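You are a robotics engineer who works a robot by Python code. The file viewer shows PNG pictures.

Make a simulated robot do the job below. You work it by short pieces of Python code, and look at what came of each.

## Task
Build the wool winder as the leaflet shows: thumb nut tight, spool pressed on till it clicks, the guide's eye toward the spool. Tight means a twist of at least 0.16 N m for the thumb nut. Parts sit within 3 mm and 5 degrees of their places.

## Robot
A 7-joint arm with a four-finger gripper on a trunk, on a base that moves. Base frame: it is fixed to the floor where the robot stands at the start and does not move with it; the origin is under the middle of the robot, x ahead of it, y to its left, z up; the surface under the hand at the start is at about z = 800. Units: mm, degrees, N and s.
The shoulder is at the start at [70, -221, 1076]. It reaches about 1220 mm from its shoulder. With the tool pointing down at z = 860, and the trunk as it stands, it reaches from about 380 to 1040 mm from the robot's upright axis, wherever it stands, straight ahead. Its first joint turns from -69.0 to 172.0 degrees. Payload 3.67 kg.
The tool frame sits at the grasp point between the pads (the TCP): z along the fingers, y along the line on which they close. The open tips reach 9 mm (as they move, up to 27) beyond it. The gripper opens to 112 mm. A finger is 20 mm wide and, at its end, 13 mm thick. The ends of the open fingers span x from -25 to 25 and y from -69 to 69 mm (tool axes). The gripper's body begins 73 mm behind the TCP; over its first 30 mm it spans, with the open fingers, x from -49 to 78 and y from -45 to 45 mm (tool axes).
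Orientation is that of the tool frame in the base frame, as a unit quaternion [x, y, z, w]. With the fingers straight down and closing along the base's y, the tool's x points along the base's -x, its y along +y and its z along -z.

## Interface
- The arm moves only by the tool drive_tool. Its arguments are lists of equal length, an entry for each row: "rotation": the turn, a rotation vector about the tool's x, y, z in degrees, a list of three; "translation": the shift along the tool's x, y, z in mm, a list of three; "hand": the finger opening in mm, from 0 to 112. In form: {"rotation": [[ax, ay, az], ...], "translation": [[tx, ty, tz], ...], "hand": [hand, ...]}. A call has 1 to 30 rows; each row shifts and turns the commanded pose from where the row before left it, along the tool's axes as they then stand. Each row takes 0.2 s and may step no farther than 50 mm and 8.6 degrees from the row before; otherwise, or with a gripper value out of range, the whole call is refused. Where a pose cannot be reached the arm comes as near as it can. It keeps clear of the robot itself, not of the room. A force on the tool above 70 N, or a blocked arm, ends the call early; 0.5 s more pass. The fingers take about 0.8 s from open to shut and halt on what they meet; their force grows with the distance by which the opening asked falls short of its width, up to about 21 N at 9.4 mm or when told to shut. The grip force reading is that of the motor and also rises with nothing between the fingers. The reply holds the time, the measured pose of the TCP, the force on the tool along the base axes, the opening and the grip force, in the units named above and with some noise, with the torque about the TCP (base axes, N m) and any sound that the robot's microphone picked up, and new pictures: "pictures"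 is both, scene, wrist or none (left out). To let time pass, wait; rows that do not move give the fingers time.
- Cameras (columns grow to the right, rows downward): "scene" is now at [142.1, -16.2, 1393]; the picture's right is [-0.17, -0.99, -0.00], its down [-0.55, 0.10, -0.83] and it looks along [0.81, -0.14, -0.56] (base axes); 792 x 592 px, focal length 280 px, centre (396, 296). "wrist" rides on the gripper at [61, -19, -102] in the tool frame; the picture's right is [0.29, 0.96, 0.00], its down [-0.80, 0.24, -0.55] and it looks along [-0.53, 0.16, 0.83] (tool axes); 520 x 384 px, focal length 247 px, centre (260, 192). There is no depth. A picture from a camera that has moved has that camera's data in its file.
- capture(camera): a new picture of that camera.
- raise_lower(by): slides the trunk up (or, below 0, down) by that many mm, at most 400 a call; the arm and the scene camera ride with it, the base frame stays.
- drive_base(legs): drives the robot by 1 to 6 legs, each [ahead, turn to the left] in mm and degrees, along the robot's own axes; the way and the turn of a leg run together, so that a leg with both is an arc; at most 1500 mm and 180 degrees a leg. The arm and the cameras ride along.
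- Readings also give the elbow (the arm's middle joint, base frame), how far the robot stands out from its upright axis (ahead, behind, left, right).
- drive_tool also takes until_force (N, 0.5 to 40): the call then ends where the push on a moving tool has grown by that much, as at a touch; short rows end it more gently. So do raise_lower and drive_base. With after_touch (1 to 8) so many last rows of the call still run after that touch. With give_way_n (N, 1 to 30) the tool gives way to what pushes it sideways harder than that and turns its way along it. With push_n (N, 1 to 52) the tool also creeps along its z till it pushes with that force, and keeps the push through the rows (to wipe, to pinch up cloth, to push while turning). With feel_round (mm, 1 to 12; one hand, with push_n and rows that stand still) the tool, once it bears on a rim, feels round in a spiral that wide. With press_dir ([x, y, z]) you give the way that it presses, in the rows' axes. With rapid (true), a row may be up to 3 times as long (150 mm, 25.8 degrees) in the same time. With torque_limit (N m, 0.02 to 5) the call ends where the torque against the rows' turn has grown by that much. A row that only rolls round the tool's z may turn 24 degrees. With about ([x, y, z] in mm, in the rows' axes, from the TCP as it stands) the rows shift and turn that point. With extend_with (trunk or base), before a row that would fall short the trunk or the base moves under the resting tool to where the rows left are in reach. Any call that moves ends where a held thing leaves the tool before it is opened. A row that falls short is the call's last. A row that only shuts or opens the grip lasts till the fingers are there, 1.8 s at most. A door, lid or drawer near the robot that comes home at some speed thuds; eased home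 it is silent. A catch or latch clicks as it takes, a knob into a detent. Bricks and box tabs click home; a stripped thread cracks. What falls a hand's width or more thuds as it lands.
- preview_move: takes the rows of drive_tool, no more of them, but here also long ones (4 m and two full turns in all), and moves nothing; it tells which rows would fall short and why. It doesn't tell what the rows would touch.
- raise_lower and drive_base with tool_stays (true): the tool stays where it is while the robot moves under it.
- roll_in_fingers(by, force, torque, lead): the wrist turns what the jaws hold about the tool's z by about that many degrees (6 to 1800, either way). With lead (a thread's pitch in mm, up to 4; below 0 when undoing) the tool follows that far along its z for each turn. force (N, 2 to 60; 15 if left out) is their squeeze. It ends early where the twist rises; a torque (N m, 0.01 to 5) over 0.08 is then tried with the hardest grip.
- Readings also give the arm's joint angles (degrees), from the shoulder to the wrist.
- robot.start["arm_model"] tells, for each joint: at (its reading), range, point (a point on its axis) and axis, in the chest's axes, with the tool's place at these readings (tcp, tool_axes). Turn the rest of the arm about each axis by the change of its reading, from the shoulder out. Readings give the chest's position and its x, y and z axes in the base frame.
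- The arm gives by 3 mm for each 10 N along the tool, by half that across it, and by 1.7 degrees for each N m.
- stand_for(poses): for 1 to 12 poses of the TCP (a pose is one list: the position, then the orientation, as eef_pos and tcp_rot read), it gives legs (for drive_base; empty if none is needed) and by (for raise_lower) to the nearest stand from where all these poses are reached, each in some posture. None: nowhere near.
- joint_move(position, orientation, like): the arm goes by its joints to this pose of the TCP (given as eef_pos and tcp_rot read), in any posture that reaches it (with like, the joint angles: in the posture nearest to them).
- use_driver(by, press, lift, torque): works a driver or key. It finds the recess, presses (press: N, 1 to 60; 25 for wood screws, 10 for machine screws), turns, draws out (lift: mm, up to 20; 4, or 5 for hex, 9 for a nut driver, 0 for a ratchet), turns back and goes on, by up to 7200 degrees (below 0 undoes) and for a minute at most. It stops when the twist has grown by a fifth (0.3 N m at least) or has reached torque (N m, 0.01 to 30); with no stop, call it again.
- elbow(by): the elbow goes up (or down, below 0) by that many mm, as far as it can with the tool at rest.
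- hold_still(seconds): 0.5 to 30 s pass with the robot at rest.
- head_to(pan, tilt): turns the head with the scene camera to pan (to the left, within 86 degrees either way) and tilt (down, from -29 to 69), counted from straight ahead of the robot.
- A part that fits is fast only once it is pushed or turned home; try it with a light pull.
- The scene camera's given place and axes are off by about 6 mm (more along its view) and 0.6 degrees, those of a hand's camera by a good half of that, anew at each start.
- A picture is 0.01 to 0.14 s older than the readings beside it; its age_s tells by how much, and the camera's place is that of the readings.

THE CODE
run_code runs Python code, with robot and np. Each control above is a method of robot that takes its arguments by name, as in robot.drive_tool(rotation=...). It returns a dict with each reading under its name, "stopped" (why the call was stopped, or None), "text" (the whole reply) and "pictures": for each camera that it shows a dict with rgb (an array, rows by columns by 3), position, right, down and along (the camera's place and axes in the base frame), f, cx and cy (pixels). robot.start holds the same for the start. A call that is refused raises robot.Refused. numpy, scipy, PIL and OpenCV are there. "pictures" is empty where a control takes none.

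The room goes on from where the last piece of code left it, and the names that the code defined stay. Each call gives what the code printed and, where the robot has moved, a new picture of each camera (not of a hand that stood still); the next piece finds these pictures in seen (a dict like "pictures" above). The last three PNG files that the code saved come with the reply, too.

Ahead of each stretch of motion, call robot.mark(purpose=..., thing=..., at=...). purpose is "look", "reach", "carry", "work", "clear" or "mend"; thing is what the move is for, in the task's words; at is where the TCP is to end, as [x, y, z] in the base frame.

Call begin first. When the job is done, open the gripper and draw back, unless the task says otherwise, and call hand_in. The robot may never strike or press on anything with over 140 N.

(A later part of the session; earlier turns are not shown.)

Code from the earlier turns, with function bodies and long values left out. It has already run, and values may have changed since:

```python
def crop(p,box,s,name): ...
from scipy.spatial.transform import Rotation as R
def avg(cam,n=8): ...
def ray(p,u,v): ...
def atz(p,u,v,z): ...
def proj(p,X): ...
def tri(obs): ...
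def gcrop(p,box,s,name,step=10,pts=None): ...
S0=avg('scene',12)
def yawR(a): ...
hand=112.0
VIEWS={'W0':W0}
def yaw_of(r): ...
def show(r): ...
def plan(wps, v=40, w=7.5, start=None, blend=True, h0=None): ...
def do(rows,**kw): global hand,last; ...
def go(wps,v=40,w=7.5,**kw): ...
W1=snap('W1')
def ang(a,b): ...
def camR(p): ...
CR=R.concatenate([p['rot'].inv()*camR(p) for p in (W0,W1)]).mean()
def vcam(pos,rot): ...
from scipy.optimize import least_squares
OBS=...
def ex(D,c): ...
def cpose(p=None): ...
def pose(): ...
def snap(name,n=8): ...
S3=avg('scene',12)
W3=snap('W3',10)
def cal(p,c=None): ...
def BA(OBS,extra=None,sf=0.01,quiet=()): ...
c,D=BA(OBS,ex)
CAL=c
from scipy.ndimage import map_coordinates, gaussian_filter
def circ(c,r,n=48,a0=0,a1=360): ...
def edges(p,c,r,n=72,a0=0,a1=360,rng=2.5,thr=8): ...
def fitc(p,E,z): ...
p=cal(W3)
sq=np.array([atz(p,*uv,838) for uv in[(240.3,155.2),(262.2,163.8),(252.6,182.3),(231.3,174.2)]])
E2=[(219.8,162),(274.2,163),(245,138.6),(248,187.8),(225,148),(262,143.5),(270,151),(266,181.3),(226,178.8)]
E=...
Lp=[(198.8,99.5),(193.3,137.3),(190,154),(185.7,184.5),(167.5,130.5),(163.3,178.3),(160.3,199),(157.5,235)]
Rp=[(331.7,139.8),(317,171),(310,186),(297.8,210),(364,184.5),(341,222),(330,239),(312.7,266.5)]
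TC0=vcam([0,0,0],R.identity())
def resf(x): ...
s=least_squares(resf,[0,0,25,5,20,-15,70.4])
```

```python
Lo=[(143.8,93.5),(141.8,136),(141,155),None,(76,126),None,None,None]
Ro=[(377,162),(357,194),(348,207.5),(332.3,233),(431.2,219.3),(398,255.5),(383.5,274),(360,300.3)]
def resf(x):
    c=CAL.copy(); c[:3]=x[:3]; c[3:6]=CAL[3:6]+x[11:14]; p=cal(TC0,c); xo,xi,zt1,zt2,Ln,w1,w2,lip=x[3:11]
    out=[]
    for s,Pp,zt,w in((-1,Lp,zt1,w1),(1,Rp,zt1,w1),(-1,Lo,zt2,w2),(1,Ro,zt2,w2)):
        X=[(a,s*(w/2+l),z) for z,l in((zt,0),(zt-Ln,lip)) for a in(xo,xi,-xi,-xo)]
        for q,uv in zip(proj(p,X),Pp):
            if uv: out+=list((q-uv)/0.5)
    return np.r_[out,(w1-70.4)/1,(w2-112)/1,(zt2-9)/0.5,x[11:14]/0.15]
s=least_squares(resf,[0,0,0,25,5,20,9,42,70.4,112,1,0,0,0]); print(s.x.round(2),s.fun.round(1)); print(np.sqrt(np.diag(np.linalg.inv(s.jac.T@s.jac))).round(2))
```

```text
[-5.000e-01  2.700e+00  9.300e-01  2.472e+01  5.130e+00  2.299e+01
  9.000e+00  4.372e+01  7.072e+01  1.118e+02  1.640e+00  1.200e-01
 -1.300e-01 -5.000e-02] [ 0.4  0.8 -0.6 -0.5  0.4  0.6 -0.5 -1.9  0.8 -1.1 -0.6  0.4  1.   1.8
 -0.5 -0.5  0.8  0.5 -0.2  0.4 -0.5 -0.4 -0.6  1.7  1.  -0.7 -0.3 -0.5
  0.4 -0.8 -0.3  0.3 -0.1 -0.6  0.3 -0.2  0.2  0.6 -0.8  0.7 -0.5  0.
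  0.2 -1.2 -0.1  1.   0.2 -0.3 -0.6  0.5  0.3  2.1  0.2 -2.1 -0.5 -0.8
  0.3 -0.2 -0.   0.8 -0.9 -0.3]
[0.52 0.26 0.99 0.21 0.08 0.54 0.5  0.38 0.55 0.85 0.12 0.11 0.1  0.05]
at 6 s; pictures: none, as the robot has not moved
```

```python
def fing(c,x):
    p=cal(TC0,c); xo,xi,zt1,zt2,Ln,w1,w2,lip=x; out=[]
    for s,Pp,zt,w in((-1,Lp,zt1,w1),(1,Rp,zt1,w1),(-1,Lo,zt2,w2),(1,Ro,zt2,w2)):
        X=[(a,s*(w/2+l),z) for z,l in((zt,0),(zt-Ln,lip)) for a in(xo,xi,-xi,-xo)]
        for q,uv in zip(proj(p,X),Pp):
            if uv: out+=list((q-uv)/0.6)
    return np.r_[out,(w1-70.4)/1,(w2-112)/1,(zt2-9)/0.5]
def jig(p,d):
    q=dict(p); M=(R.from_rotvec(d[3:],degrees=True)*camR(p)).as_matrix(); q.update(position=p['position']+d[:3],right=M[:,0],down=M[:,1],along=M[:,2]); return q
def BA(OBS,extra=None,sf=0.01,quiet=(),sp=0.4,sr=0.06):
    ks=list(OBS); X0=[tri([(cal(VIEWS[n]),u,v) for n,u,v in OBS[k]])[0] for k in ks]
    vs=sorted(set(o[0] for k in ks for o in OBS[k])); N=21+6*len(vs)
    def cams(x): return {n:cal(jig(VIEWS[n],x[21+6*j:27+6*j]),x[:13]) for j,n in enumerate(vs)}
    def res(x):
        c=x[:13]; V=cams(x)
        out=list(c[:3]/2.5)+list(c[3:6]/0.35)+[c[6]/sf]+list(c[7:10]/6)+list(c[10:13]/0.6)+list((x[21:N].reshape(-1,6)/np.r_[[sp]*3,[sr]*3]).ravel())+list(fing(c,x[13:21]))
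        D={k:x[N+3*i:N+3+3*i] for i,k in enumerate(ks)}
        for k in ks:
            for n,u,v in OBS[k]: out+=list((proj(V[n],D[k])-[u,v])/0.3)
        if extra: out+=list(extra(D,c))
        return np.array(out)
    s=least_squares(res,np.r_[CAL,[24.7,5.1,23,9,43.7,70.7,111.8,1.6],np.zeros(N-21),np.ravel(X0)],loss='soft_l1',max_nfev=25)
    sd=np.sqrt(np.diag(np.linalg.inv(s.jac.T@s.jac))); V=cams(s.x)
    print('cal',s.x[:13].round(2),'\nsd',sd[:13].round(2),'rms',np.sqrt(np.mean(s.fun**2)).round(2))
    for j,n in enumerate(vs): print(n,s.x[21+6*j:27+6*j].round(2))
    D={}
    for i,k in enumerate(ks):
        D[k]=s.x[N+3*i:N+3+3*i]
        if k not in quiet: print(k,D[k].round(1),sd[N+3*i:N+3+3*i].round(1),[(proj(V[n],D[k])-[u,v]).round(1).tolist() for n,u,v in OBS[k]])
    return s.x[:13],D
np.set_printoptions(suppress=True,linewidth=160)
c,D=BA(OBS,ex); CAL=c
p=cal(W3); print(atz(p,246.6,169.1,D['whole'][2]))
```

```text
cal [-0.34  2.88  0.52  0.21  0.26  0.07  0.   -4.33  0.73  3.01 -0.44  0.15 -0.13] 
sd [0.54 0.27 0.94 0.13 0.11 0.06 0.01 3.95 4.8  2.04 0.34 0.26 0.16] rms 0.51
S0 [ 0.01  0.01 -0.01 -0.    0.   -0.  ]
W0 [-0.06  0.4   0.08  0.09  0.    0.02]
W1 [-0.25 -0.26 -0.12 -0.01  0.03 -0.02]
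W2 [ 0.08 -0.09  0.08 -0.01 -0.02 -0.  ]
W3 [ 0.21  0.01 -0.03 -0.01 -0.01 -0.01]
Aw [818.9 246.4 818.9] [0.9 0.7 1.4] [[-0.1, 0.5], [0.1, -0.2], [-0.0, -0.0], [0.2, -0.1]]
Bw [818.7 146.  818.9] [0.8 0.5 1.4] [[0.1, 0.1], [0.0, 0.0], [-0.3, -0.0], [-0.1, 0.1]]
Bt [818.8 146.  858.8] [0.8 0.5 1.3] [[0.1, 0.1], [-0.1, -0.1], [0.1, -0.0], [-0.1, -0.0]]
At [818.9 246.4 861.2] [0.9 0.7 1.4] [[0.2, -0.0], [-0.1, 0.0]]
sock [817.3  65.8 837.7] [1.5 0.6 2.4] [[-0.0, 0.1], [0.0, -0.0], [-0.0, 0.1]]
cfr [874.5  46.9 810.3] [4.4 0.7 6.1] [[0.1, 0.2], [-0.0, -0.1]]
leaf [912.6 234.4 803.1] [1.9 1.1 2.3] [[0.1, -0.2], [-0.1, 0.4], [0.1, -0.2]]
leaf2 [916.6  91.  810.4] [1.7 0.7 2.1] [[-0.0, -0.4], [0.0, -0.2], [-0.1, 0.6]]
leaf3 [917.  225.4 808.5] [1.9 1.1 2.3] [[0.0, -0.1], [-0.0, 0.1]]
knob [ 643.5 -131.8  847.2] [0.6 0.6 1.1] [[0.0, -0.1], [-0.0, -0.0], [-0.1, -0.2]]
tray [604.2 -84.9 804.2] [0.7 0.7 1.1] [[0.0, 0.0], [0.0, -0.0]]
ck1 [ 681.3 -131.   811.5] [0.7 0.6 1.2] [[0.0, -0.1], [-0.0, 0.1]]
ck2 [ 667.  -102.7  812.1] [0.7 0.6 1.2] [[0.0, -0.0], [-0.0, 0.0]]
chole [ 687.8 -110.3  812.7] [0.7 1.  1.4] [[0.0, 0.0], [0.0, 0.0]]
whole [ 748.  -249.6  837.3] [1.1 0.6 2.1] [[0.1, 0.1], [0.0, 0.0]]
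yhole [ 763.8 -396.1  850.4] [2.7 2.8 4.2] [[0.0, -0.0], [0.0, 0.0]]
[ 747.71770768 -249.61839262  837.33340695]
at 6 s; pictures: none, as the robot has not moved
```

```python
robot.mark(purpose='reach',thing='red wheel',at=[748.2,-249.6,844])
r=go([((746,-250,872),yawR(7),62),((748.2,-249.6,852),yawR(7),60)],v=22)
W4=snap('W4'); p=cal(W4)
E=edges(p,D['whole'],5.2,rng=4); f4=fitc(p,E,837); print(f4)
uv=proj(p,[*f4[0][:2],837]); print(uv,tri([(cal(W3),246.6,169.1),(p,*uv)]))
gcrop(W4,(160,100,360,280),5,'a.png',pts=E)
```

```text
t 6.9 pos [748.1, -249.8, 853.9] ypr [ 7.11  0.11 -0.01] F [0.0, 0.1, 0.6] T [-0.02, -0.01, 0.0] w 61.3 ff 0.1 stop None
W4 cam-derived pose [ 747.  -249.   851.4] [ 7.03  0.19 -0.03]
(array([ 748.02, -249.21,    5.3 ]), np.float64(0.05), 72)
[253.71002717 171.78952842] (array([ 751.36879928, -247.91122696,  830.15475731]), [array([-0. ,  0.2]), array([-0. , -0.2])])
at 7 s; pictures: scene, wrist, a.png
```

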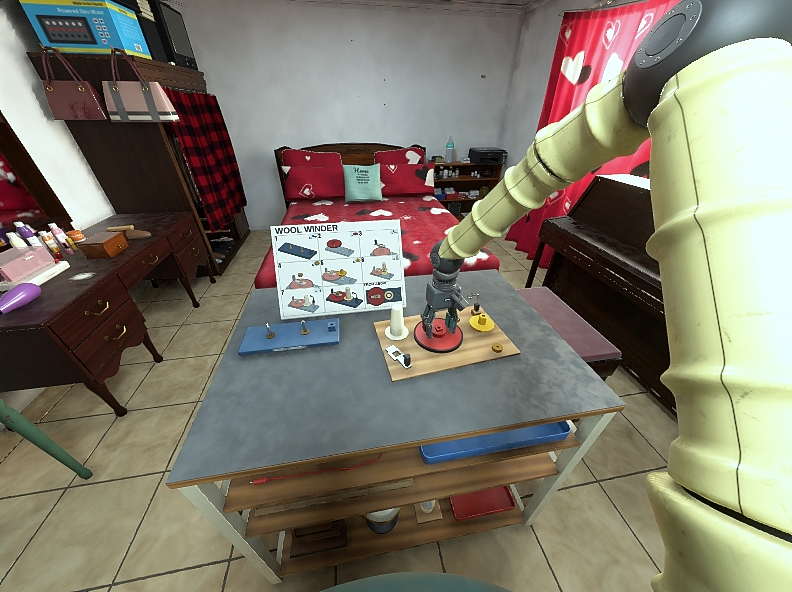

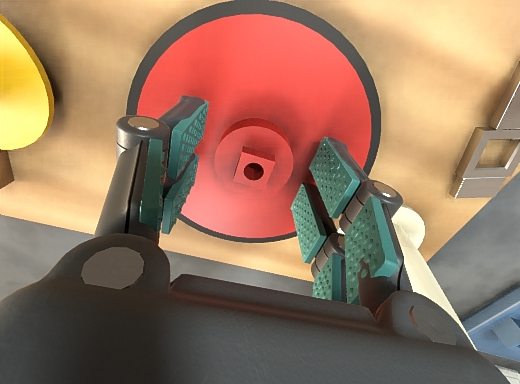

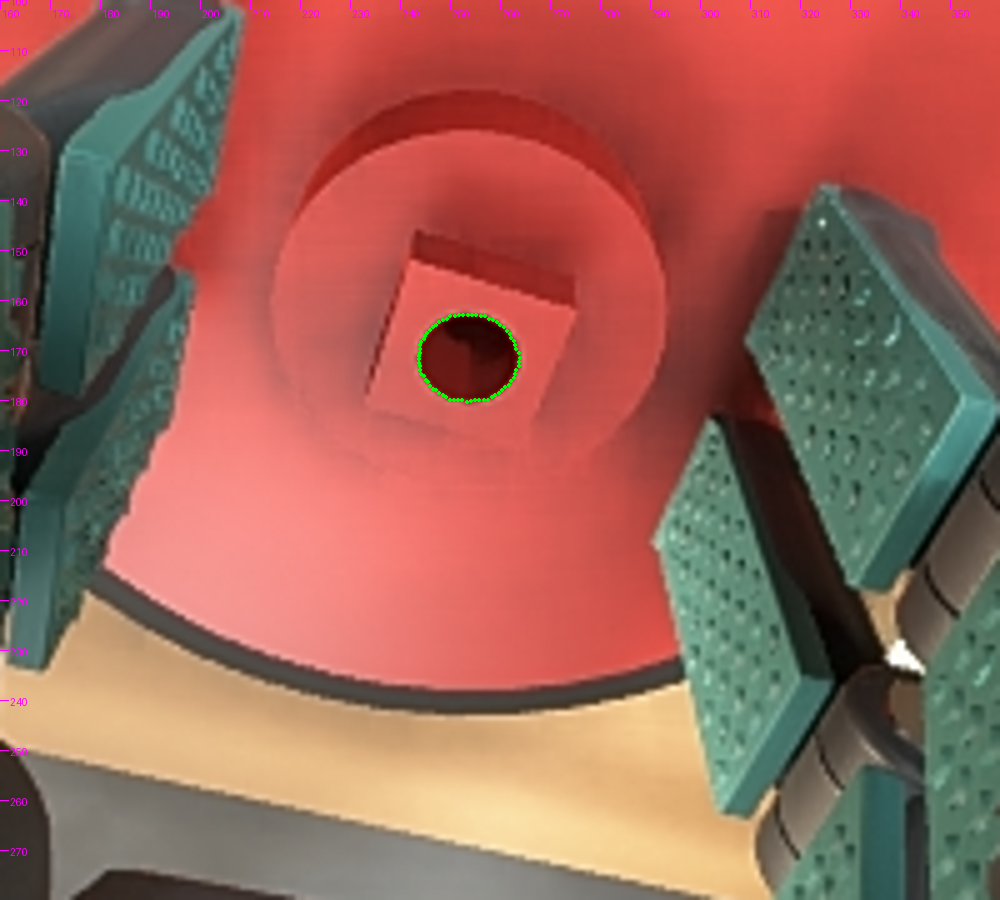

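```python
def mcirc(obs,x0):
    def res(x): return np.concatenate([ (np.linalg.norm(np.array([atz(p,u,v,x[2]) for u,v in E])[:,:2]-x[:2],axis=1)-x[3]) for p,E in obs])
    s=least_squares(res,x0,loss='cauchy',f_scale=0.2); return s.x.round(2),np.median(np.abs(s.fun)).round(2),len(s.fun)
o=[]
for W in (W3,W4):
    p=cal(W); E=np.r_[edges(p,[748,-249.4,815],69.5,n=20,a0=150,a1=240,rng=3),edges(p,[748,-249.4,815],69.5,n=20,a0=-20,a1=50,rng=2)]; o.append((p,E)); print(fitc(p,E,815))
print(mcirc(o,[748,-249.4,815,69.5]))
gcrop(W4,(100,0,400,260),3,'a.png',pts=E)
gcrop(W4,(430,50,520,210),6,'b.png')
```

```text
(array([ 748.11, -249.4 ,   69.42]), np.float64(0.11), 40)
(array([ 748.03, -249.11,   69.27]), np.float64(0.08), 40)
(array([ 748.5 , -249.04,  813.97,   69.79]), np.float64(0.1), 80)
at 7 s; pictures: a.png, b.png
```

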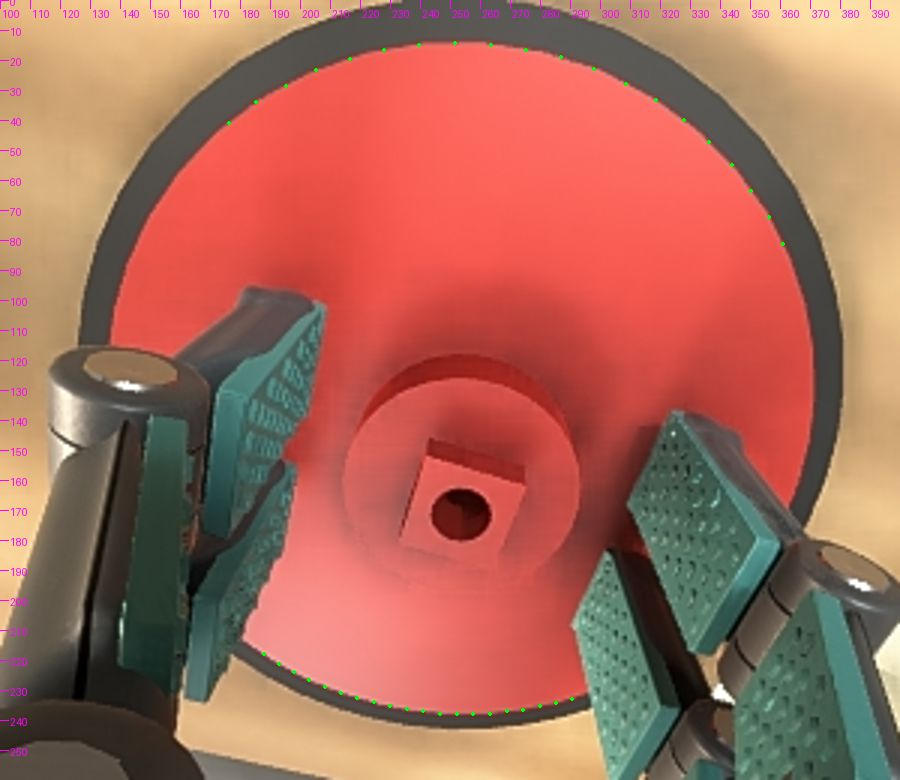

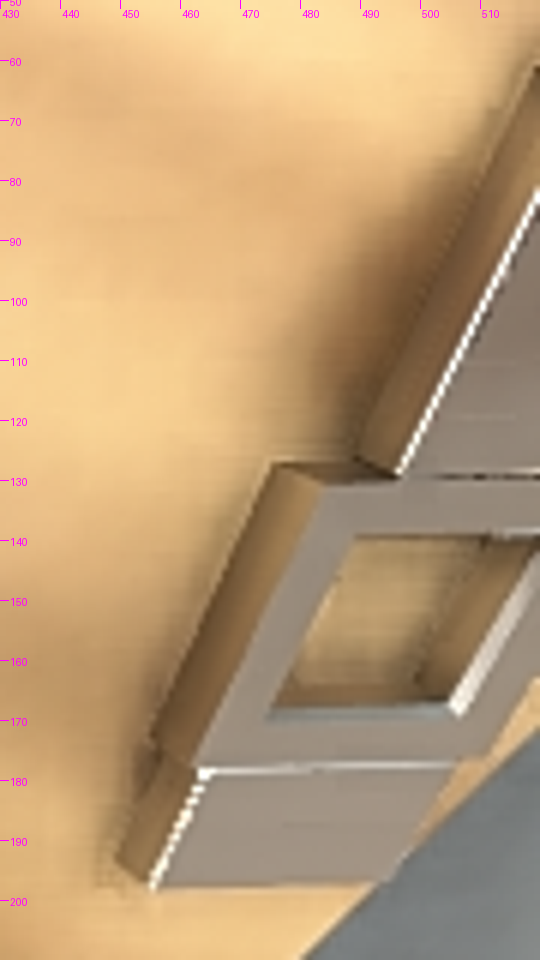

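```python
def addrows(rows,n,h):
    for i in range(n): rows['rotation'].append([0,0,0]); rows['translation'].append([0,0,0]); rows['hand'].append(h)
    return rows
def cat(a,b): return {k:a[k]+b[k] for k in a}
rows=addrows(plan([((748.5,-249.1,843),yawR(7),54)],v=10),1,25)
r=do(rows); W5=snap('W5')
print(r['text'])
rows=plan([((745,-249,940),yawR(7),25),((735,-200,972),yawR(6),25),((770,0,972),yawR(3),25),((812,215,945),yawR(0),25),((818.9,246.4,925),yawR(0),25),((818.9,246.4,910),yawR(0),25)],v=36)
print(robot.preview_move(**rows)['text'],len(rows['hand']))
```

```text
t 8.1 pos [751.5, -249.2, 845.7] ypr [ 6.65  0.   -0.  ] F [-0.3, -0.8, 3.6] T [0.01, 0.01, 0.0] w 41.3 ff 20.5 stop None
W5 cam-derived pose [ 749.2 -248.5  842.6] [ 6.52  0.06 -0.04]
time: 8.1
eef_pos: [751.5, -249.2, 845.7]
tcp_rot: [-0.058, 0.998, 0.0, 0.0]
contact_force: [-0.3, -0.8, 3.6]
wrist_torque: [0.01, 0.01, 0.0]
grip_width: 41.3
finger_force: 20.5
joint angles: [136.9, 15.7, 11.0, 102.9, -30.9, -39.3, 15.7]
elbow: [441.2, -356.7, 1418.0]
joints allow a turn about the tool's z of: [180.0, -210.0]
trunk travel left (down, up): [-524.0, 316.0]
robot x, y, heading: [-2.2, 0.3, -0.1]
stands out: [818.0, 280.0, 300.0, 435.0]
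chest position: [-0.3, -0.5, 1076.4]
chest axes: [[1.0, 0.0, 0.0], [0.0, 1.0, 0.0003], [0.0, -0.0003, 1.0]]
head pan, tilt: [-9.9, 34.2]
every row is in reach 19
at 8 s; pictures: scene, wrist
```

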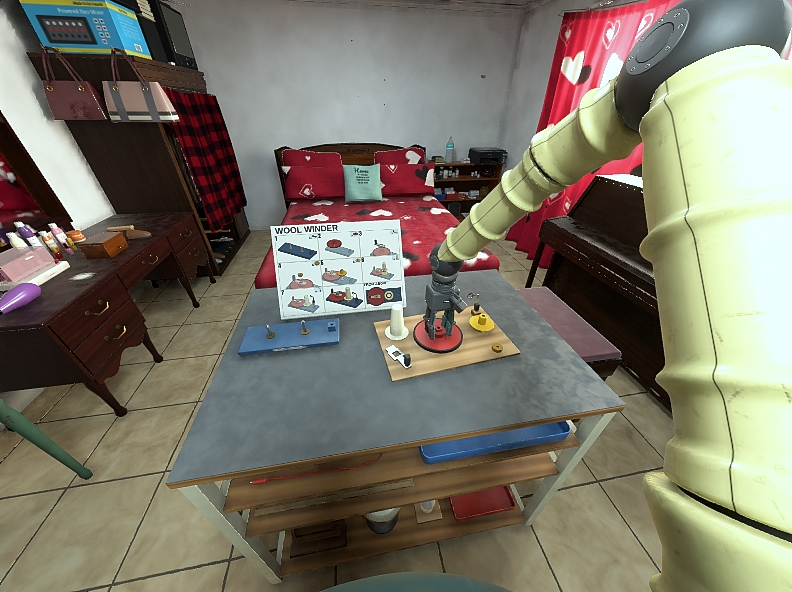

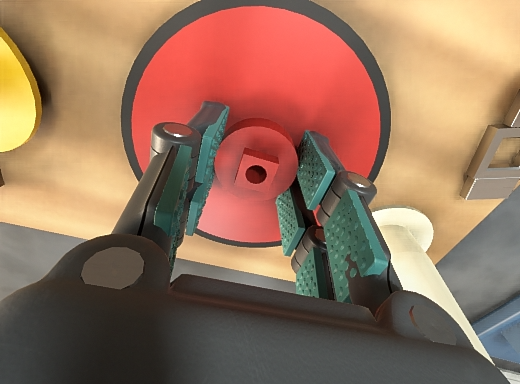

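```python
def intool(W):
    q=cal(TC0); q['rgb']=W['rgb']; return q
def wheel_in_hand(W):
    q=intool(W); E=edges(q,[0,0,6.5],5.3,rng=4); a=fitc(q,E,6.5)
    E=np.r_[edges(q,[0,0,28.5],69.8,n=30,a0=-70,a1=60,rng=4),edges(q,[0,0,28.5],69.8,n=12,a0=150,a1=185,rng=2)]; b=fitc(q,E,28.5); print('bore',a,'disc',b)
wheel_in_hand(W5)
robot.mark(purpose='carry',thing='red wheel',at=[818.9,246.4,858])
rows=plan([((748,-249,865),yawR(6.5),25),((735,-249,950),yawR(6.5),25),((725,-200,975),yawR(6),25),((750,0,975),yawR(3),25),((805,215,950),yawR(0),25),((818.9,246.4,928),yawR(0),25),((818.9,246.4,912),yawR(0),25)],v=34)
r=do(rows); print(r['text']); W6=snap('W6'); wheel_in_hand(W6)
S6=avg('scene'); gcrop(S6,(225,280,355,370),8,'a.png')
```

```text
Traceback (most recent call last):
  File "code21", line 7, in <module>
    wheel_in_hand(W5)
    ~~~~~~~~~~~~~^^^^
  File "code21", line 6, in wheel_in_hand
    E=np.r_[edges(q,[0,0,28.5],69.8,n=30,a0=-70,a1=60,rng=4),edges(q,[0,0,28.5],69.8,n=12,a0=150,a1=185,rng=2)]; b=fitc(q,E,28.5); print('bore',a,'disc',b)
      ~~~~~^^^^^^^^^^^^^^^^^^^^^^^^^^^^^^^^^^^^^^^^^^^^^^^^^^^^^^^^^^^^^^^^^^^^^^^^^^^^^^^^^^^^^^^^^^^^^^^^^^^^
ValueError: all the input arrays must have same number of dimensions, but the array at index 0 has 2 dimension(s) and the array at index 1 has 1 dimension(s)
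at 8 s; pictures: none, as the robot has not moved
```

```python
_e=edges
def edges(*a,**k): return _e(*a,**k).reshape(-1,2)
q=intool(W5)
gcrop(W5,(110,0,410,270),4,'a.png',pts=np.r_[proj(q,circ([0,0,28.5],69.8)),proj(q,circ([0,0,6.5],5.3,16)),proj(q,circ([0,0,14.5],22,24))])
E=edges(q,[0,0,6.5],5.3,rng=6); print(fitc(q,E,6.5))
E=np.r_[edges(q,[0,0,28.5],69.8,n=30,a0=-70,a1=60,rng=4),edges(q,[0,0,28.5],69.8,n=12,a0=150,a1=185,rng=4)]; print(fitc(q,E,28.5))
```

```text
(array([1.84, 0.22, 5.32]), np.float64(0.06), 72)
(array([ 1.7 ,  0.28, 69.13]), np.float64(0.07), 42)
at 8 s; pictures: a.png
```

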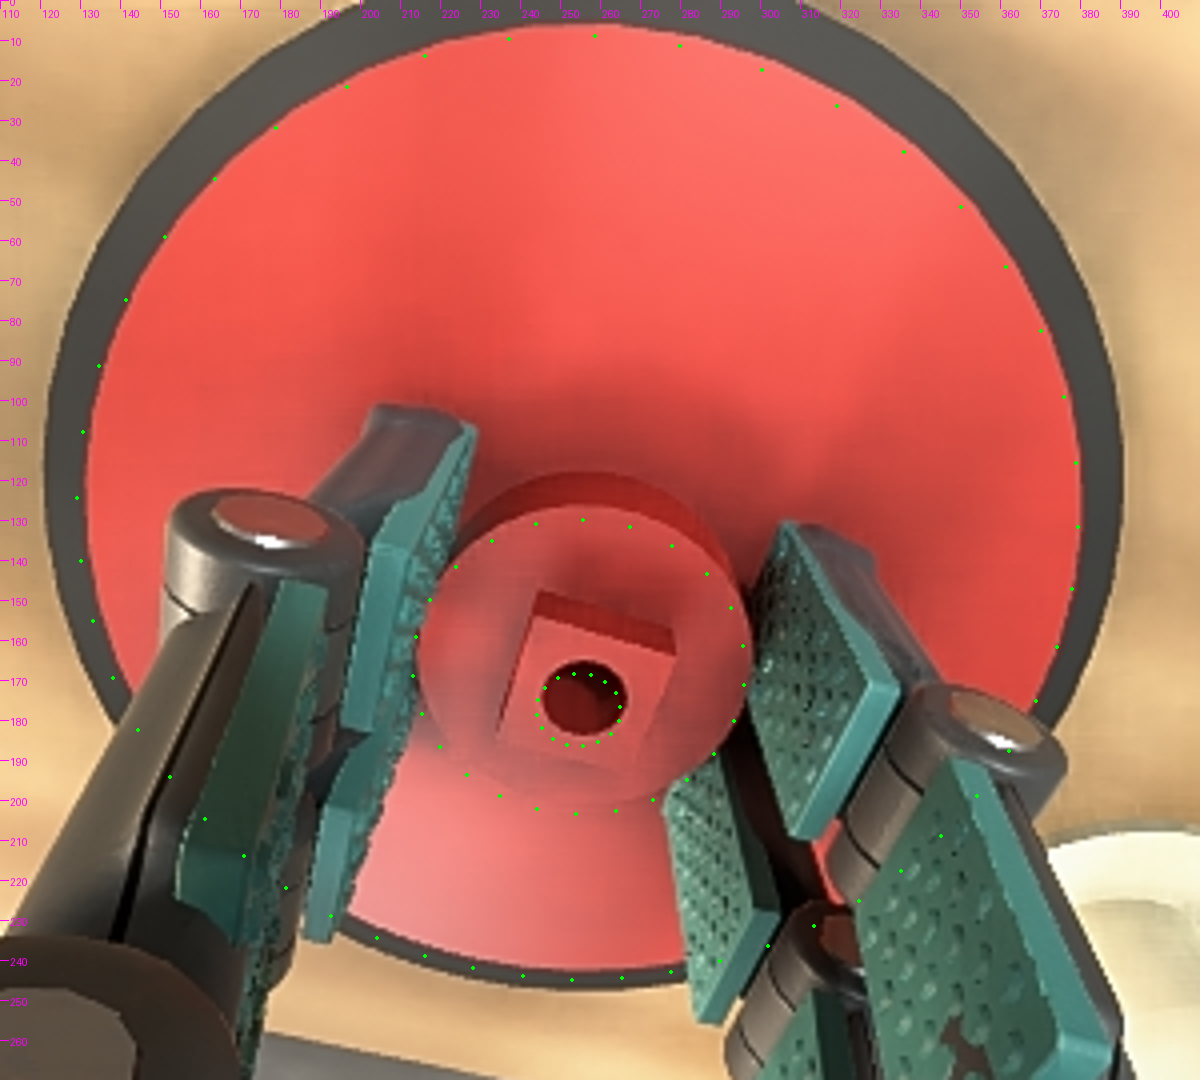

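```python
def wheel_in_hand(W):
    q=intool(W); E=edges(q,[1.2,0.4,7.7],5.3,rng=5); a=fitc(q,E,7.7)
    E=np.r_[edges(q,[1.2,0.4,29.7],69.8,n=30,a0=-70,a1=60,rng=4),edges(q,[1.2,0.4,29.7],69.8,n=12,a0=150,a1=185,rng=3)]; b=fitc(q,E,29.7); print('bore',a,'disc',b)
wheel_in_hand(W5)
robot.mark(purpose='carry',thing='red wheel',at=[820,246,858])
rows=plan([((748,-249,865),yawR(6.5),25),((735,-249,950),yawR(6.5),25),((725,-200,975),yawR(6),25),((750,0,975),yawR(3),25),((805,215,950),yawR(0),25),((820,246,928),yawR(0),25),((820,246,912),yawR(0),25)],v=34)
r=do(rows); print(r['text']); W6=snap('W6'); wheel_in_hand(W6)
S6=avg('scene'); gcrop(S6,(225,280,355,370),8,'a.png')
```

```text
bore (array([1.19, 0.41, 5.38]), np.float64(0.04), 72) disc (array([ 1.22,  0.41, 69.7 ]), np.float64(0.07), 41)
t 12.9 pos [817.4, 245.9, 913.5] ypr [ 0.34 -0.11 -0.11] F [-0.6, -0.7, -2.3] T [0.03, 0.0, -0.02] w 41.3 ff 20.5 stop None
time: 12.9
eef_pos: [817.4, 245.9, 913.5]
tcp_rot: [-0.003, 1.0, -0.001, 0.001]
contact_force: [-0.6, -0.7, -2.3]
wrist_torque: [0.03, 0.0, -0.02]
grip_width: 41.3
finger_force: 20.5
joint angles: [123.5, -15.5, 37.3, 64.9, -25.9, -62.9, 45.9]
elbow: [496.0, -63.0, 1320.4]
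joints allow a turn about the tool's z of: [30.0, -230.0]
trunk travel left (down, up): [-524.0, 316.0]
robot x, y, heading: [-2.2, 0.3, -0.1]
stands out: [884.0, 280.0, 313.0, 304.0]
chest position: [1.4, -0.7, 1074.8]
chest axes: [[1.0, 0.0001, -0.0005], [-0.0001, 1.0, 0.0], [0.0005, 0.0, 1.0]]
head pan, tilt: [-9.9, 34.2]
W6 cam-derived pose [817.2 247.9 911.7] [ 0.25  0.06 -0.1 ]
bore (array([1.12, 0.4 , 5.38]), np.float64(0.05), 72) disc (array([ 1.17,  0.41, 69.67]), np.float64(0.04), 41)
at 13 s; pictures: scene, wrist, a.png
```

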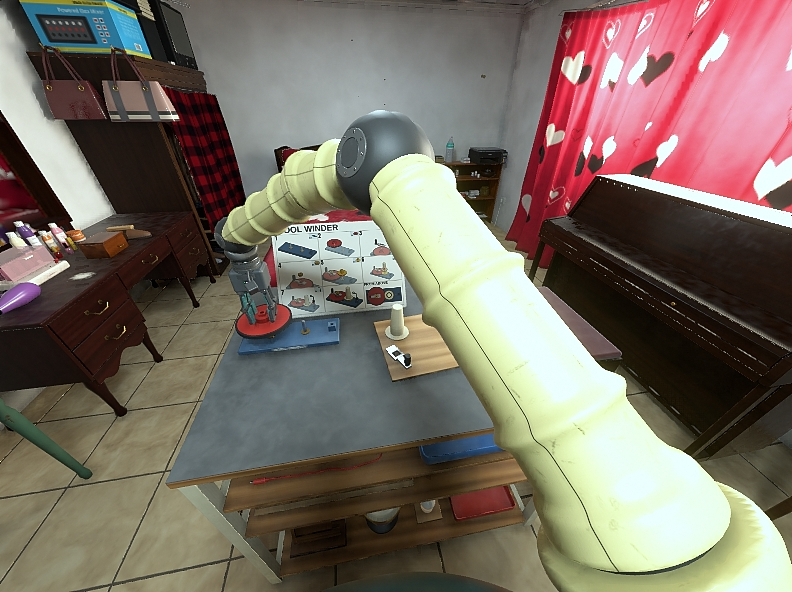

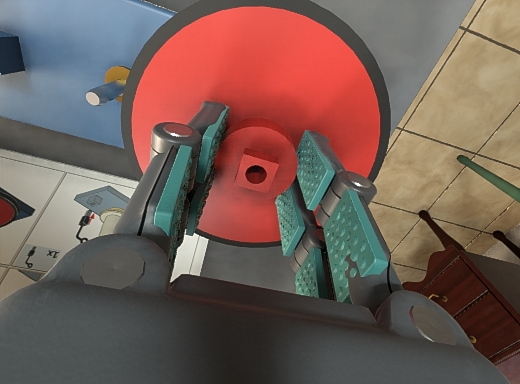

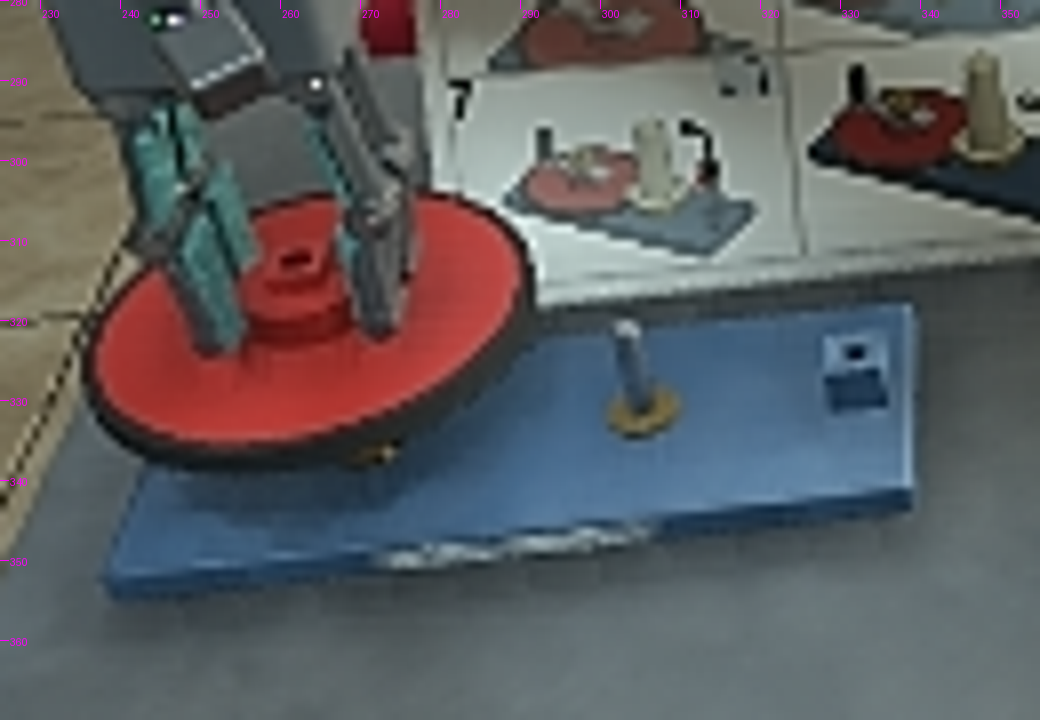

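```python
p=cal(W6); pts=np.r_[proj(p,circ(D['Bt'],4,12)),proj(p,circ(D['Bw'],13,24)),proj(p,[D['Bt']])]
print(proj(p,D['Bt']))
gcrop(W6,(70,55,140,120),14,'a.png',step=5,pts=pts)
gcrop(W6,(0,140,140,290),6,'b.png',pts=proj(p,[D['leaf2']]))
```

```text
[91.41172534 97.73263921]
at 13 s; pictures: a.png, b.png
```

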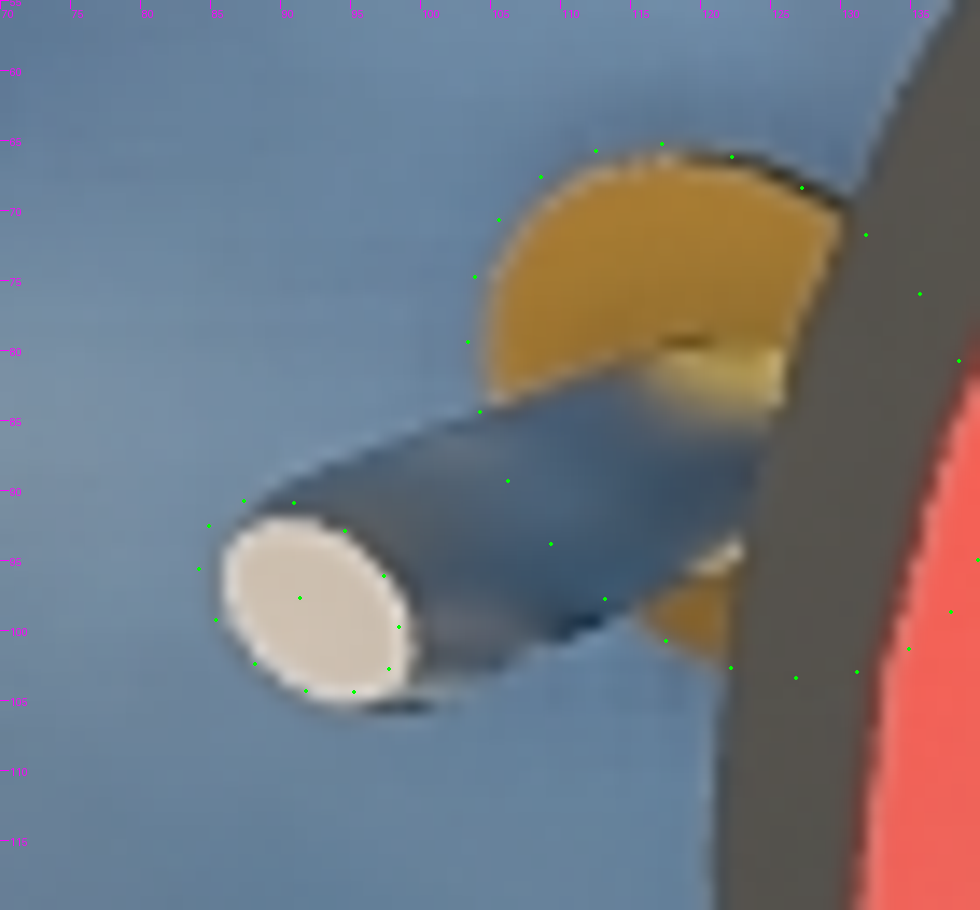

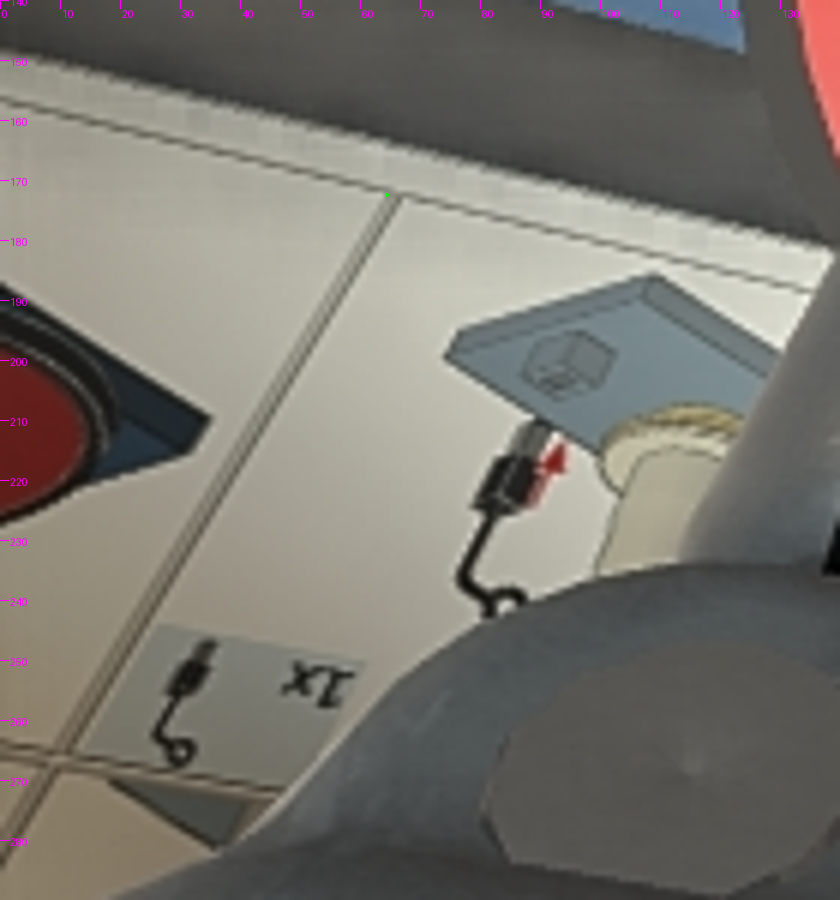

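```python
OBS['Bt']+=[('W6',92.6,98.5)]; OBS['leaf2']+=[('W6',66,172.4)]; OBS['whole']+=[('W4',253.7,171.8)]; OBS['ck1']+=[('W4',483.7,130.6)]
c,D=BA(OBS,ex,quiet=('leaf','leaf3','cfr')); CAL=c
wheel_in_hand(W6)
q=intool(W6); E=edges(q,[1.2,0.4,7.7],5.3,rng=5); off=fitc(q,E,7.7)[0][:2]
A=D['At'][:2]; tg=A-yawR(0).apply([*off,0])[:2]; print(tg)
r=go([((*tg,904),yawR(0),25),((*tg,896),yawR(0),25)],v=5,until_force=5)
pp,rr=pose(); print(pp,yaw_of(rr),(pp+rr.apply([*off,39]))[:2]-A)
```

```text
cal [-0.39  3.05  0.51  0.25  0.2   0.07  0.   -4.34  0.69  3.13 -0.44  0.14 -0.17] 
sd [0.51 0.25 0.94 0.11 0.1  0.06 0.01 3.99 4.79 1.97 0.34 0.26 0.15] rms 0.51
S0 [ 0.01  0.01 -0.01 -0.    0.   -0.  ]
W0 [-0.05  0.54  0.12  0.12  0.    0.03]
W1 [-0.19 -0.12 -0.18  0.    0.03 -0.01]
W2 [ 0.11 -0.08  0.07 -0.01 -0.02 -0.  ]
W3 [ 0.05  0.14  0.1  -0.   -0.   -0.  ]
W4 [ 0.18 -0.14 -0.25 -0.02 -0.01 -0.02]
W6 [-0.11 -0.14  0.11 -0.02 -0.01 -0.01]
Aw [819.  246.6 818.4] [0.7 0.6 1.2] [[-0.1, 0.4], [0.1, -0.2], [-0.1, -0.0], [0.2, -0.1]]
Bw [819.1 146.1 818.4] [0.6 0.4 1.2] [[0.1, 0.1], [0.0, 0.1], [-0.3, 0.0], [-0.1, 0.1]]
Bt [819.1 146.1 858.3] [0.6 0.4 1.1] [[0.1, 0.1], [-0.1, -0.0], [0.1, 0.0], [-0.1, -0.0], [0.0, -0.1]]
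At [819.  246.6 860.9] [0.8 0.6 1.3] [[0.2, -0.0], [-0.1, 0.0]]
sock [817.5  65.7 837.3] [1.4 0.5 2.3] [[-0.1, 0.1], [0.0, -0.0], [0.0, 0.1]]
leaf2 [917.3  90.8 809.1] [0.9 0.6 1.4] [[-0.0, -0.5], [0.2, -0.4], [-0.1, 0.3], [-0.1, 0.1]]
knob [ 643.4 -131.8  847.4] [0.6 0.6 1.1] [[0.0, -0.0], [-0.0, -0.0], [-0.2, -0.2]]
tray [604.2 -85.  804.2] [0.6 0.7 1.1] [[0.0, 0.1], [0.0, -0.0]]
ck1 [ 681.1 -131.   811.7] [0.6 0.6 1.1] [[-0.0, -0.2], [0.1, 0.0], [-0.1, 0.0]]
ck2 [ 666.9 -102.7  812.2] [0.6 0.6 1.1] [[0.0, -0.0], [-0.0, 0.0]]
chole [ 687.7 -110.3  812.8] [0.6 0.9 1.4] [[0.0, 0.0], [0.0, 0.0]]
whole [ 747.8 -249.6  837.6] [1.1 0.5 2.1] [[0.1, 0.1], [-0.0, 0.1], [0.0, -0.1]]
yhole [ 763.4 -395.8  851. ] [2.6 2.8 4.1] [[0.0, -0.0], [0.0, 0.0]]
bore (array([1.11, 0.42, 5.38]), np.float64(0.06), 72) disc (array([ 1.18,  0.38, 69.65]), np.float64(0.05), 41)
[820.15256095 246.13547136]
t 14.3 pos [820.3, 245.0, 896.4] ypr [ 0.34 -0.11 -0.11] F [-0.9, -0.2, -1.0] T [0.0, -0.01, 0.02] w 41.3 ff 20.4 stop None
[820.405021   243.86845564 895.09640838] [ 0.26  0.06 -0.12] [ 0.20902937 -2.35085879]
at 14 s; pictures: scene, wrist
```

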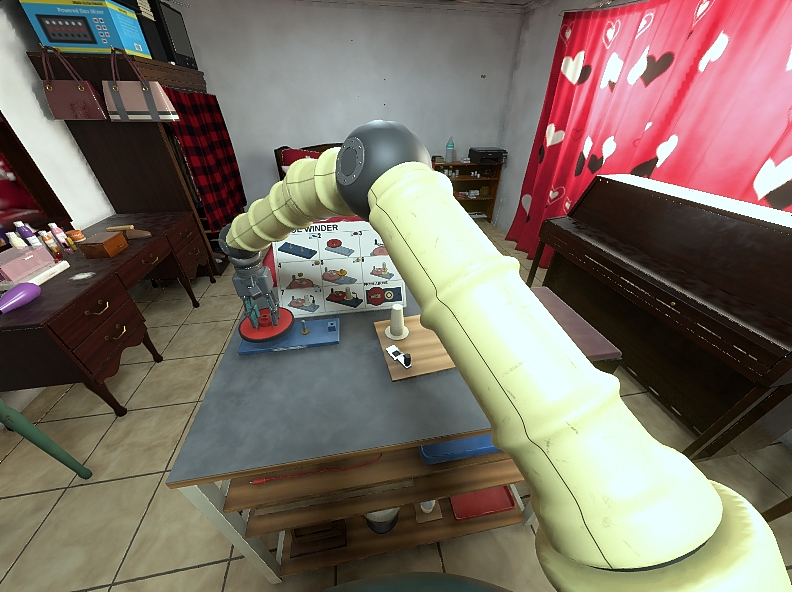

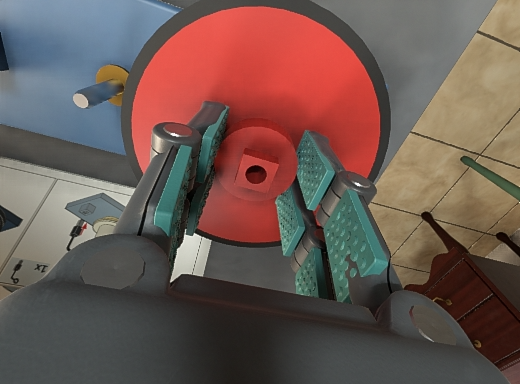

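```python
def relB(W):
    p=cal(W); E=edges(p,D['Bt'],3.8,n=36,rng=4); f=fitc(p,E,D['Bt'][2]); print('pin B seen',f,'diff',f[0][:2]-D['Bt'][:2]); return f[0][:2]-D['Bt'][:2],E
W7=snap('W7'); relB(W6); d,E=relB(W7); wheel_in_hand(W7)
gcrop(W7,(60,55,140,120),12,'a.png',step=5,pts=E)
```

```text
W7 cam-derived pose [820.4 243.9 895.1] [ 0.26  0.06 -0.12]
pin B seen (array([819.35, 146.39,   3.81]), np.float64(0.04), 36) diff [0.25074986 0.32228936]
pin B seen (array([818.92, 145.27,   3.81]), np.float64(0.04), 36) diff [-0.17925014 -0.79771064]
bore (array([1.1 , 0.41, 5.38]), np.float64(0.06), 72) disc (array([ 1.18,  0.38, 69.64]), np.float64(0.05), 41)
at 14 s; pictures: a.png
```

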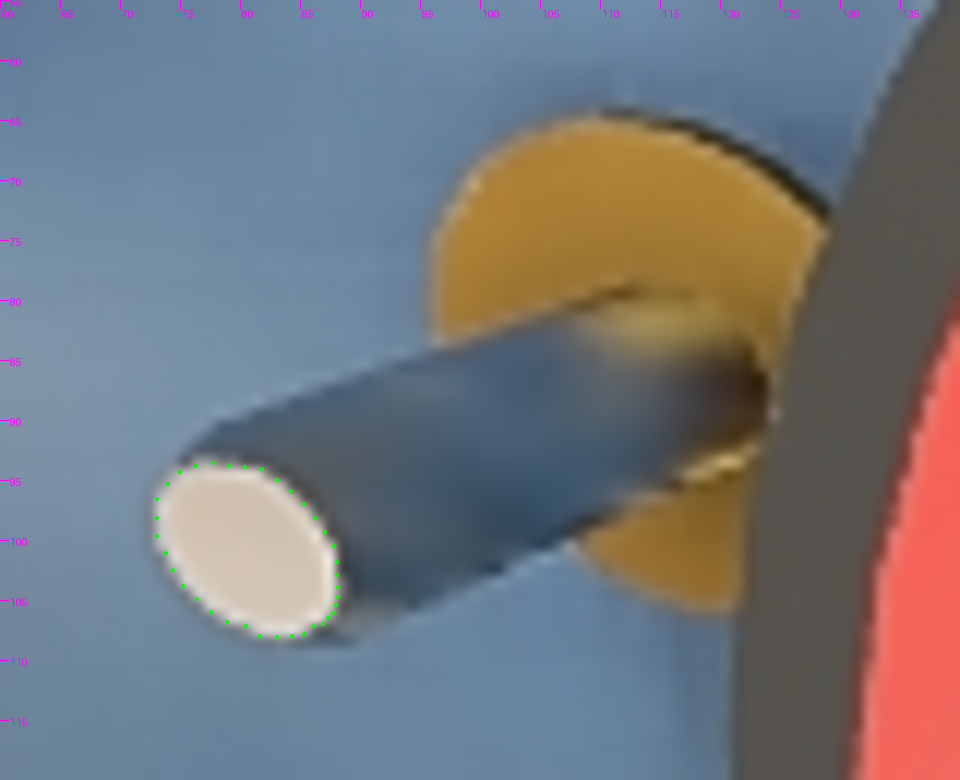

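```python
def rel(dps,h=None,**kw):
    # world-frame steps, one row each
    _,rr=pose(); h=hand if h is None else h
    return do(dict(rotation=[[0,0,0]]*len(dps),translation=[[float(x) for x in rr.inv().apply(d)] for d in dps],hand=[h]*len(dps)),**kw)
r=rel([(-0.3,1.3,-2)]+[(0,0,-3)]*3+[(0,0,-5)]*5+[(0,0,-2)]*3,until_force=6)
print(r['text'])
W8=snap('W8'); relB(W8); wheel_in_hand(W8)
```

```text
t 17.5 pos [821.7, 246.0, 857.7] ypr [ 0.34 -0.11 -0.11] F [0.1, 1.1, -1.5] T [0.03, 0.02, 0.0] w 41.4 ff 21.1 stop stopped in row 12: the force on the tool changed by as much as was asked; the commanded pose now lies on the row's line, as far along as the tool got
time: 17.5
eef_pos: [821.7, 246.0, 857.7]
tcp_rot: [-0.003, 1.0, -0.001, 0.001]
contact_force: [0.1, 1.1, -1.5]
wrist_torque: [0.03, 0.02, 0.0]
grip_width: 41.4
finger_force: 21.1
joint angles: [120.1, -16.7, 35.0, 64.7, -26.2, -59.3, 45.8]
elbow: [511.8, -51.6, 1295.5]
joints allow a turn about the tool's z of: [20.0, -230.0]
trunk travel left (down, up): [-524.0, 316.0]
robot x, y, heading: [-2.2, 0.3, -0.1]
stands out: [888.0, 280.0, 314.0, 305.0]
chest position: [1.2, -0.7, 1074.8]
chest axes: [[1.0, 0.0, -0.0003], [0.0, 1.0, 0.0], [0.0003, 0.0, 1.0]]
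head pan, tilt: [-9.9, 34.2]
stopped in row 12: the force on the tool changed by as much as was asked; the commanded pose now lies on the row's line, as far along as the tool got
W8 cam-derived pose [819.8 245.8 857.3] [ 0.16 -0.05 -0.08]
pin B seen (array([818.69, 145.09,   3.85]), np.float64(0.04), 36) diff [-0.40925014 -0.97771064]
bore (array([1.14, 0.84, 4.77]), np.float64(0.27), 63) disc (array([ 0.72,  0.33, 69.62]), np.float64(0.05), 41)
at 18 s; pictures: scene, wrist
```

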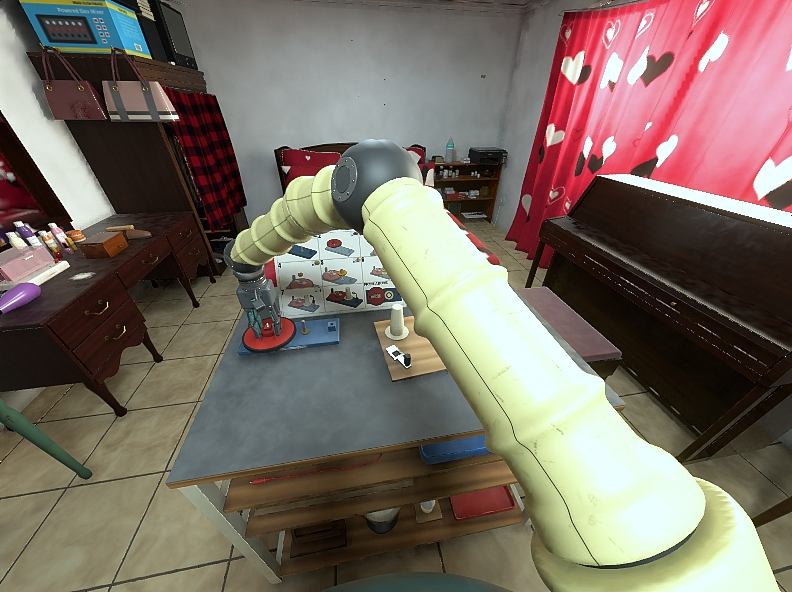

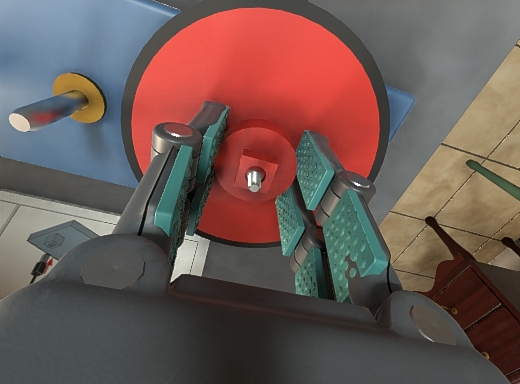

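```python
p=cal(W3); z=812.2
c3=np.array([atz(p,*uv,z) for uv in[(402.8,159.4),(438,162.2),(421,192.4)]]); print(c3.round(1),ang(c3[0],c3[1]),ang(c3[1],c3[2]))
h3=np.array([atz(p,*uv,z) for uv in[(407,165.6),(429.6,167.6),(419.2,187.4),(397.3,185.6)]]); print(h3.round(1),h3.mean(0),np.linalg.norm(h3-np.roll(h3,1,0),axis=1))
a3=np.array([atz(p,*uv,z-0.5) for uv in[(434.2,111.6),(411.6,159.3)]]); print(a3.round(1),ang(*a3))
p=cal(W4); c4=np.array([atz(p,*uv,z) for uv in[(483.7,130.6),(462,177.5),(511,175.5),(455,198),(494.5,196.8)]]); print(c4.round(1),ang(c4[0],c4[1]),ang(c4[1],c4[2]))
gcrop(W8,(225,140,290,205),14,'a.png',step=5)
S8=avg('scene'); VIEWS['S8']=S8; gcrop(S8,(365,290,465,380),9,'b.png')
print(atz(cal(S8),397.4,332,808))
rows=plan([((819.8,245.8,900),yawR(0),58),((765,160,935),yawR(60),58),((700,10,930),yawR(140),58),((692,-108,885),yawR(206),58)],w=8.4,h0=58)
print(len(rows['hand']),robot.preview_move(**rows)['text'])
```

```text
[[ 681.  -131.7  812.2]
 [ 666.8 -102.9  812.2]
 [ 696.   -89.3  812.2]] 116.26213441262372 24.987991100016256
[[ 683.3 -123.7  812.2]
 [ 674.2 -104.8  812.2]
 [ 693.1  -95.5  812.2]
 [ 702.3 -114.7  812.2]] [ 688.22202861 -109.64248924  812.2       ] [21.0895332  20.96794604 21.05272346 21.32348795]
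[[ 639.7 -142.9  811.7]
 [ 677.  -124.7  811.7]] 26.012737616448813
[[ 680.8 -131.   812.2]
 [ 709.3 -116.7  812.2]
 [ 695.2  -88.3  812.2]
 [ 723.3 -107.8  812.2]
 [ 711.5  -83.3  812.2]] 26.533593302748947 116.41918124485335
[ 780.18109795 -129.83408908  808.        ]
27 every row is in reach
at 18 s; pictures: scene, wrist, a.png, b.png
```

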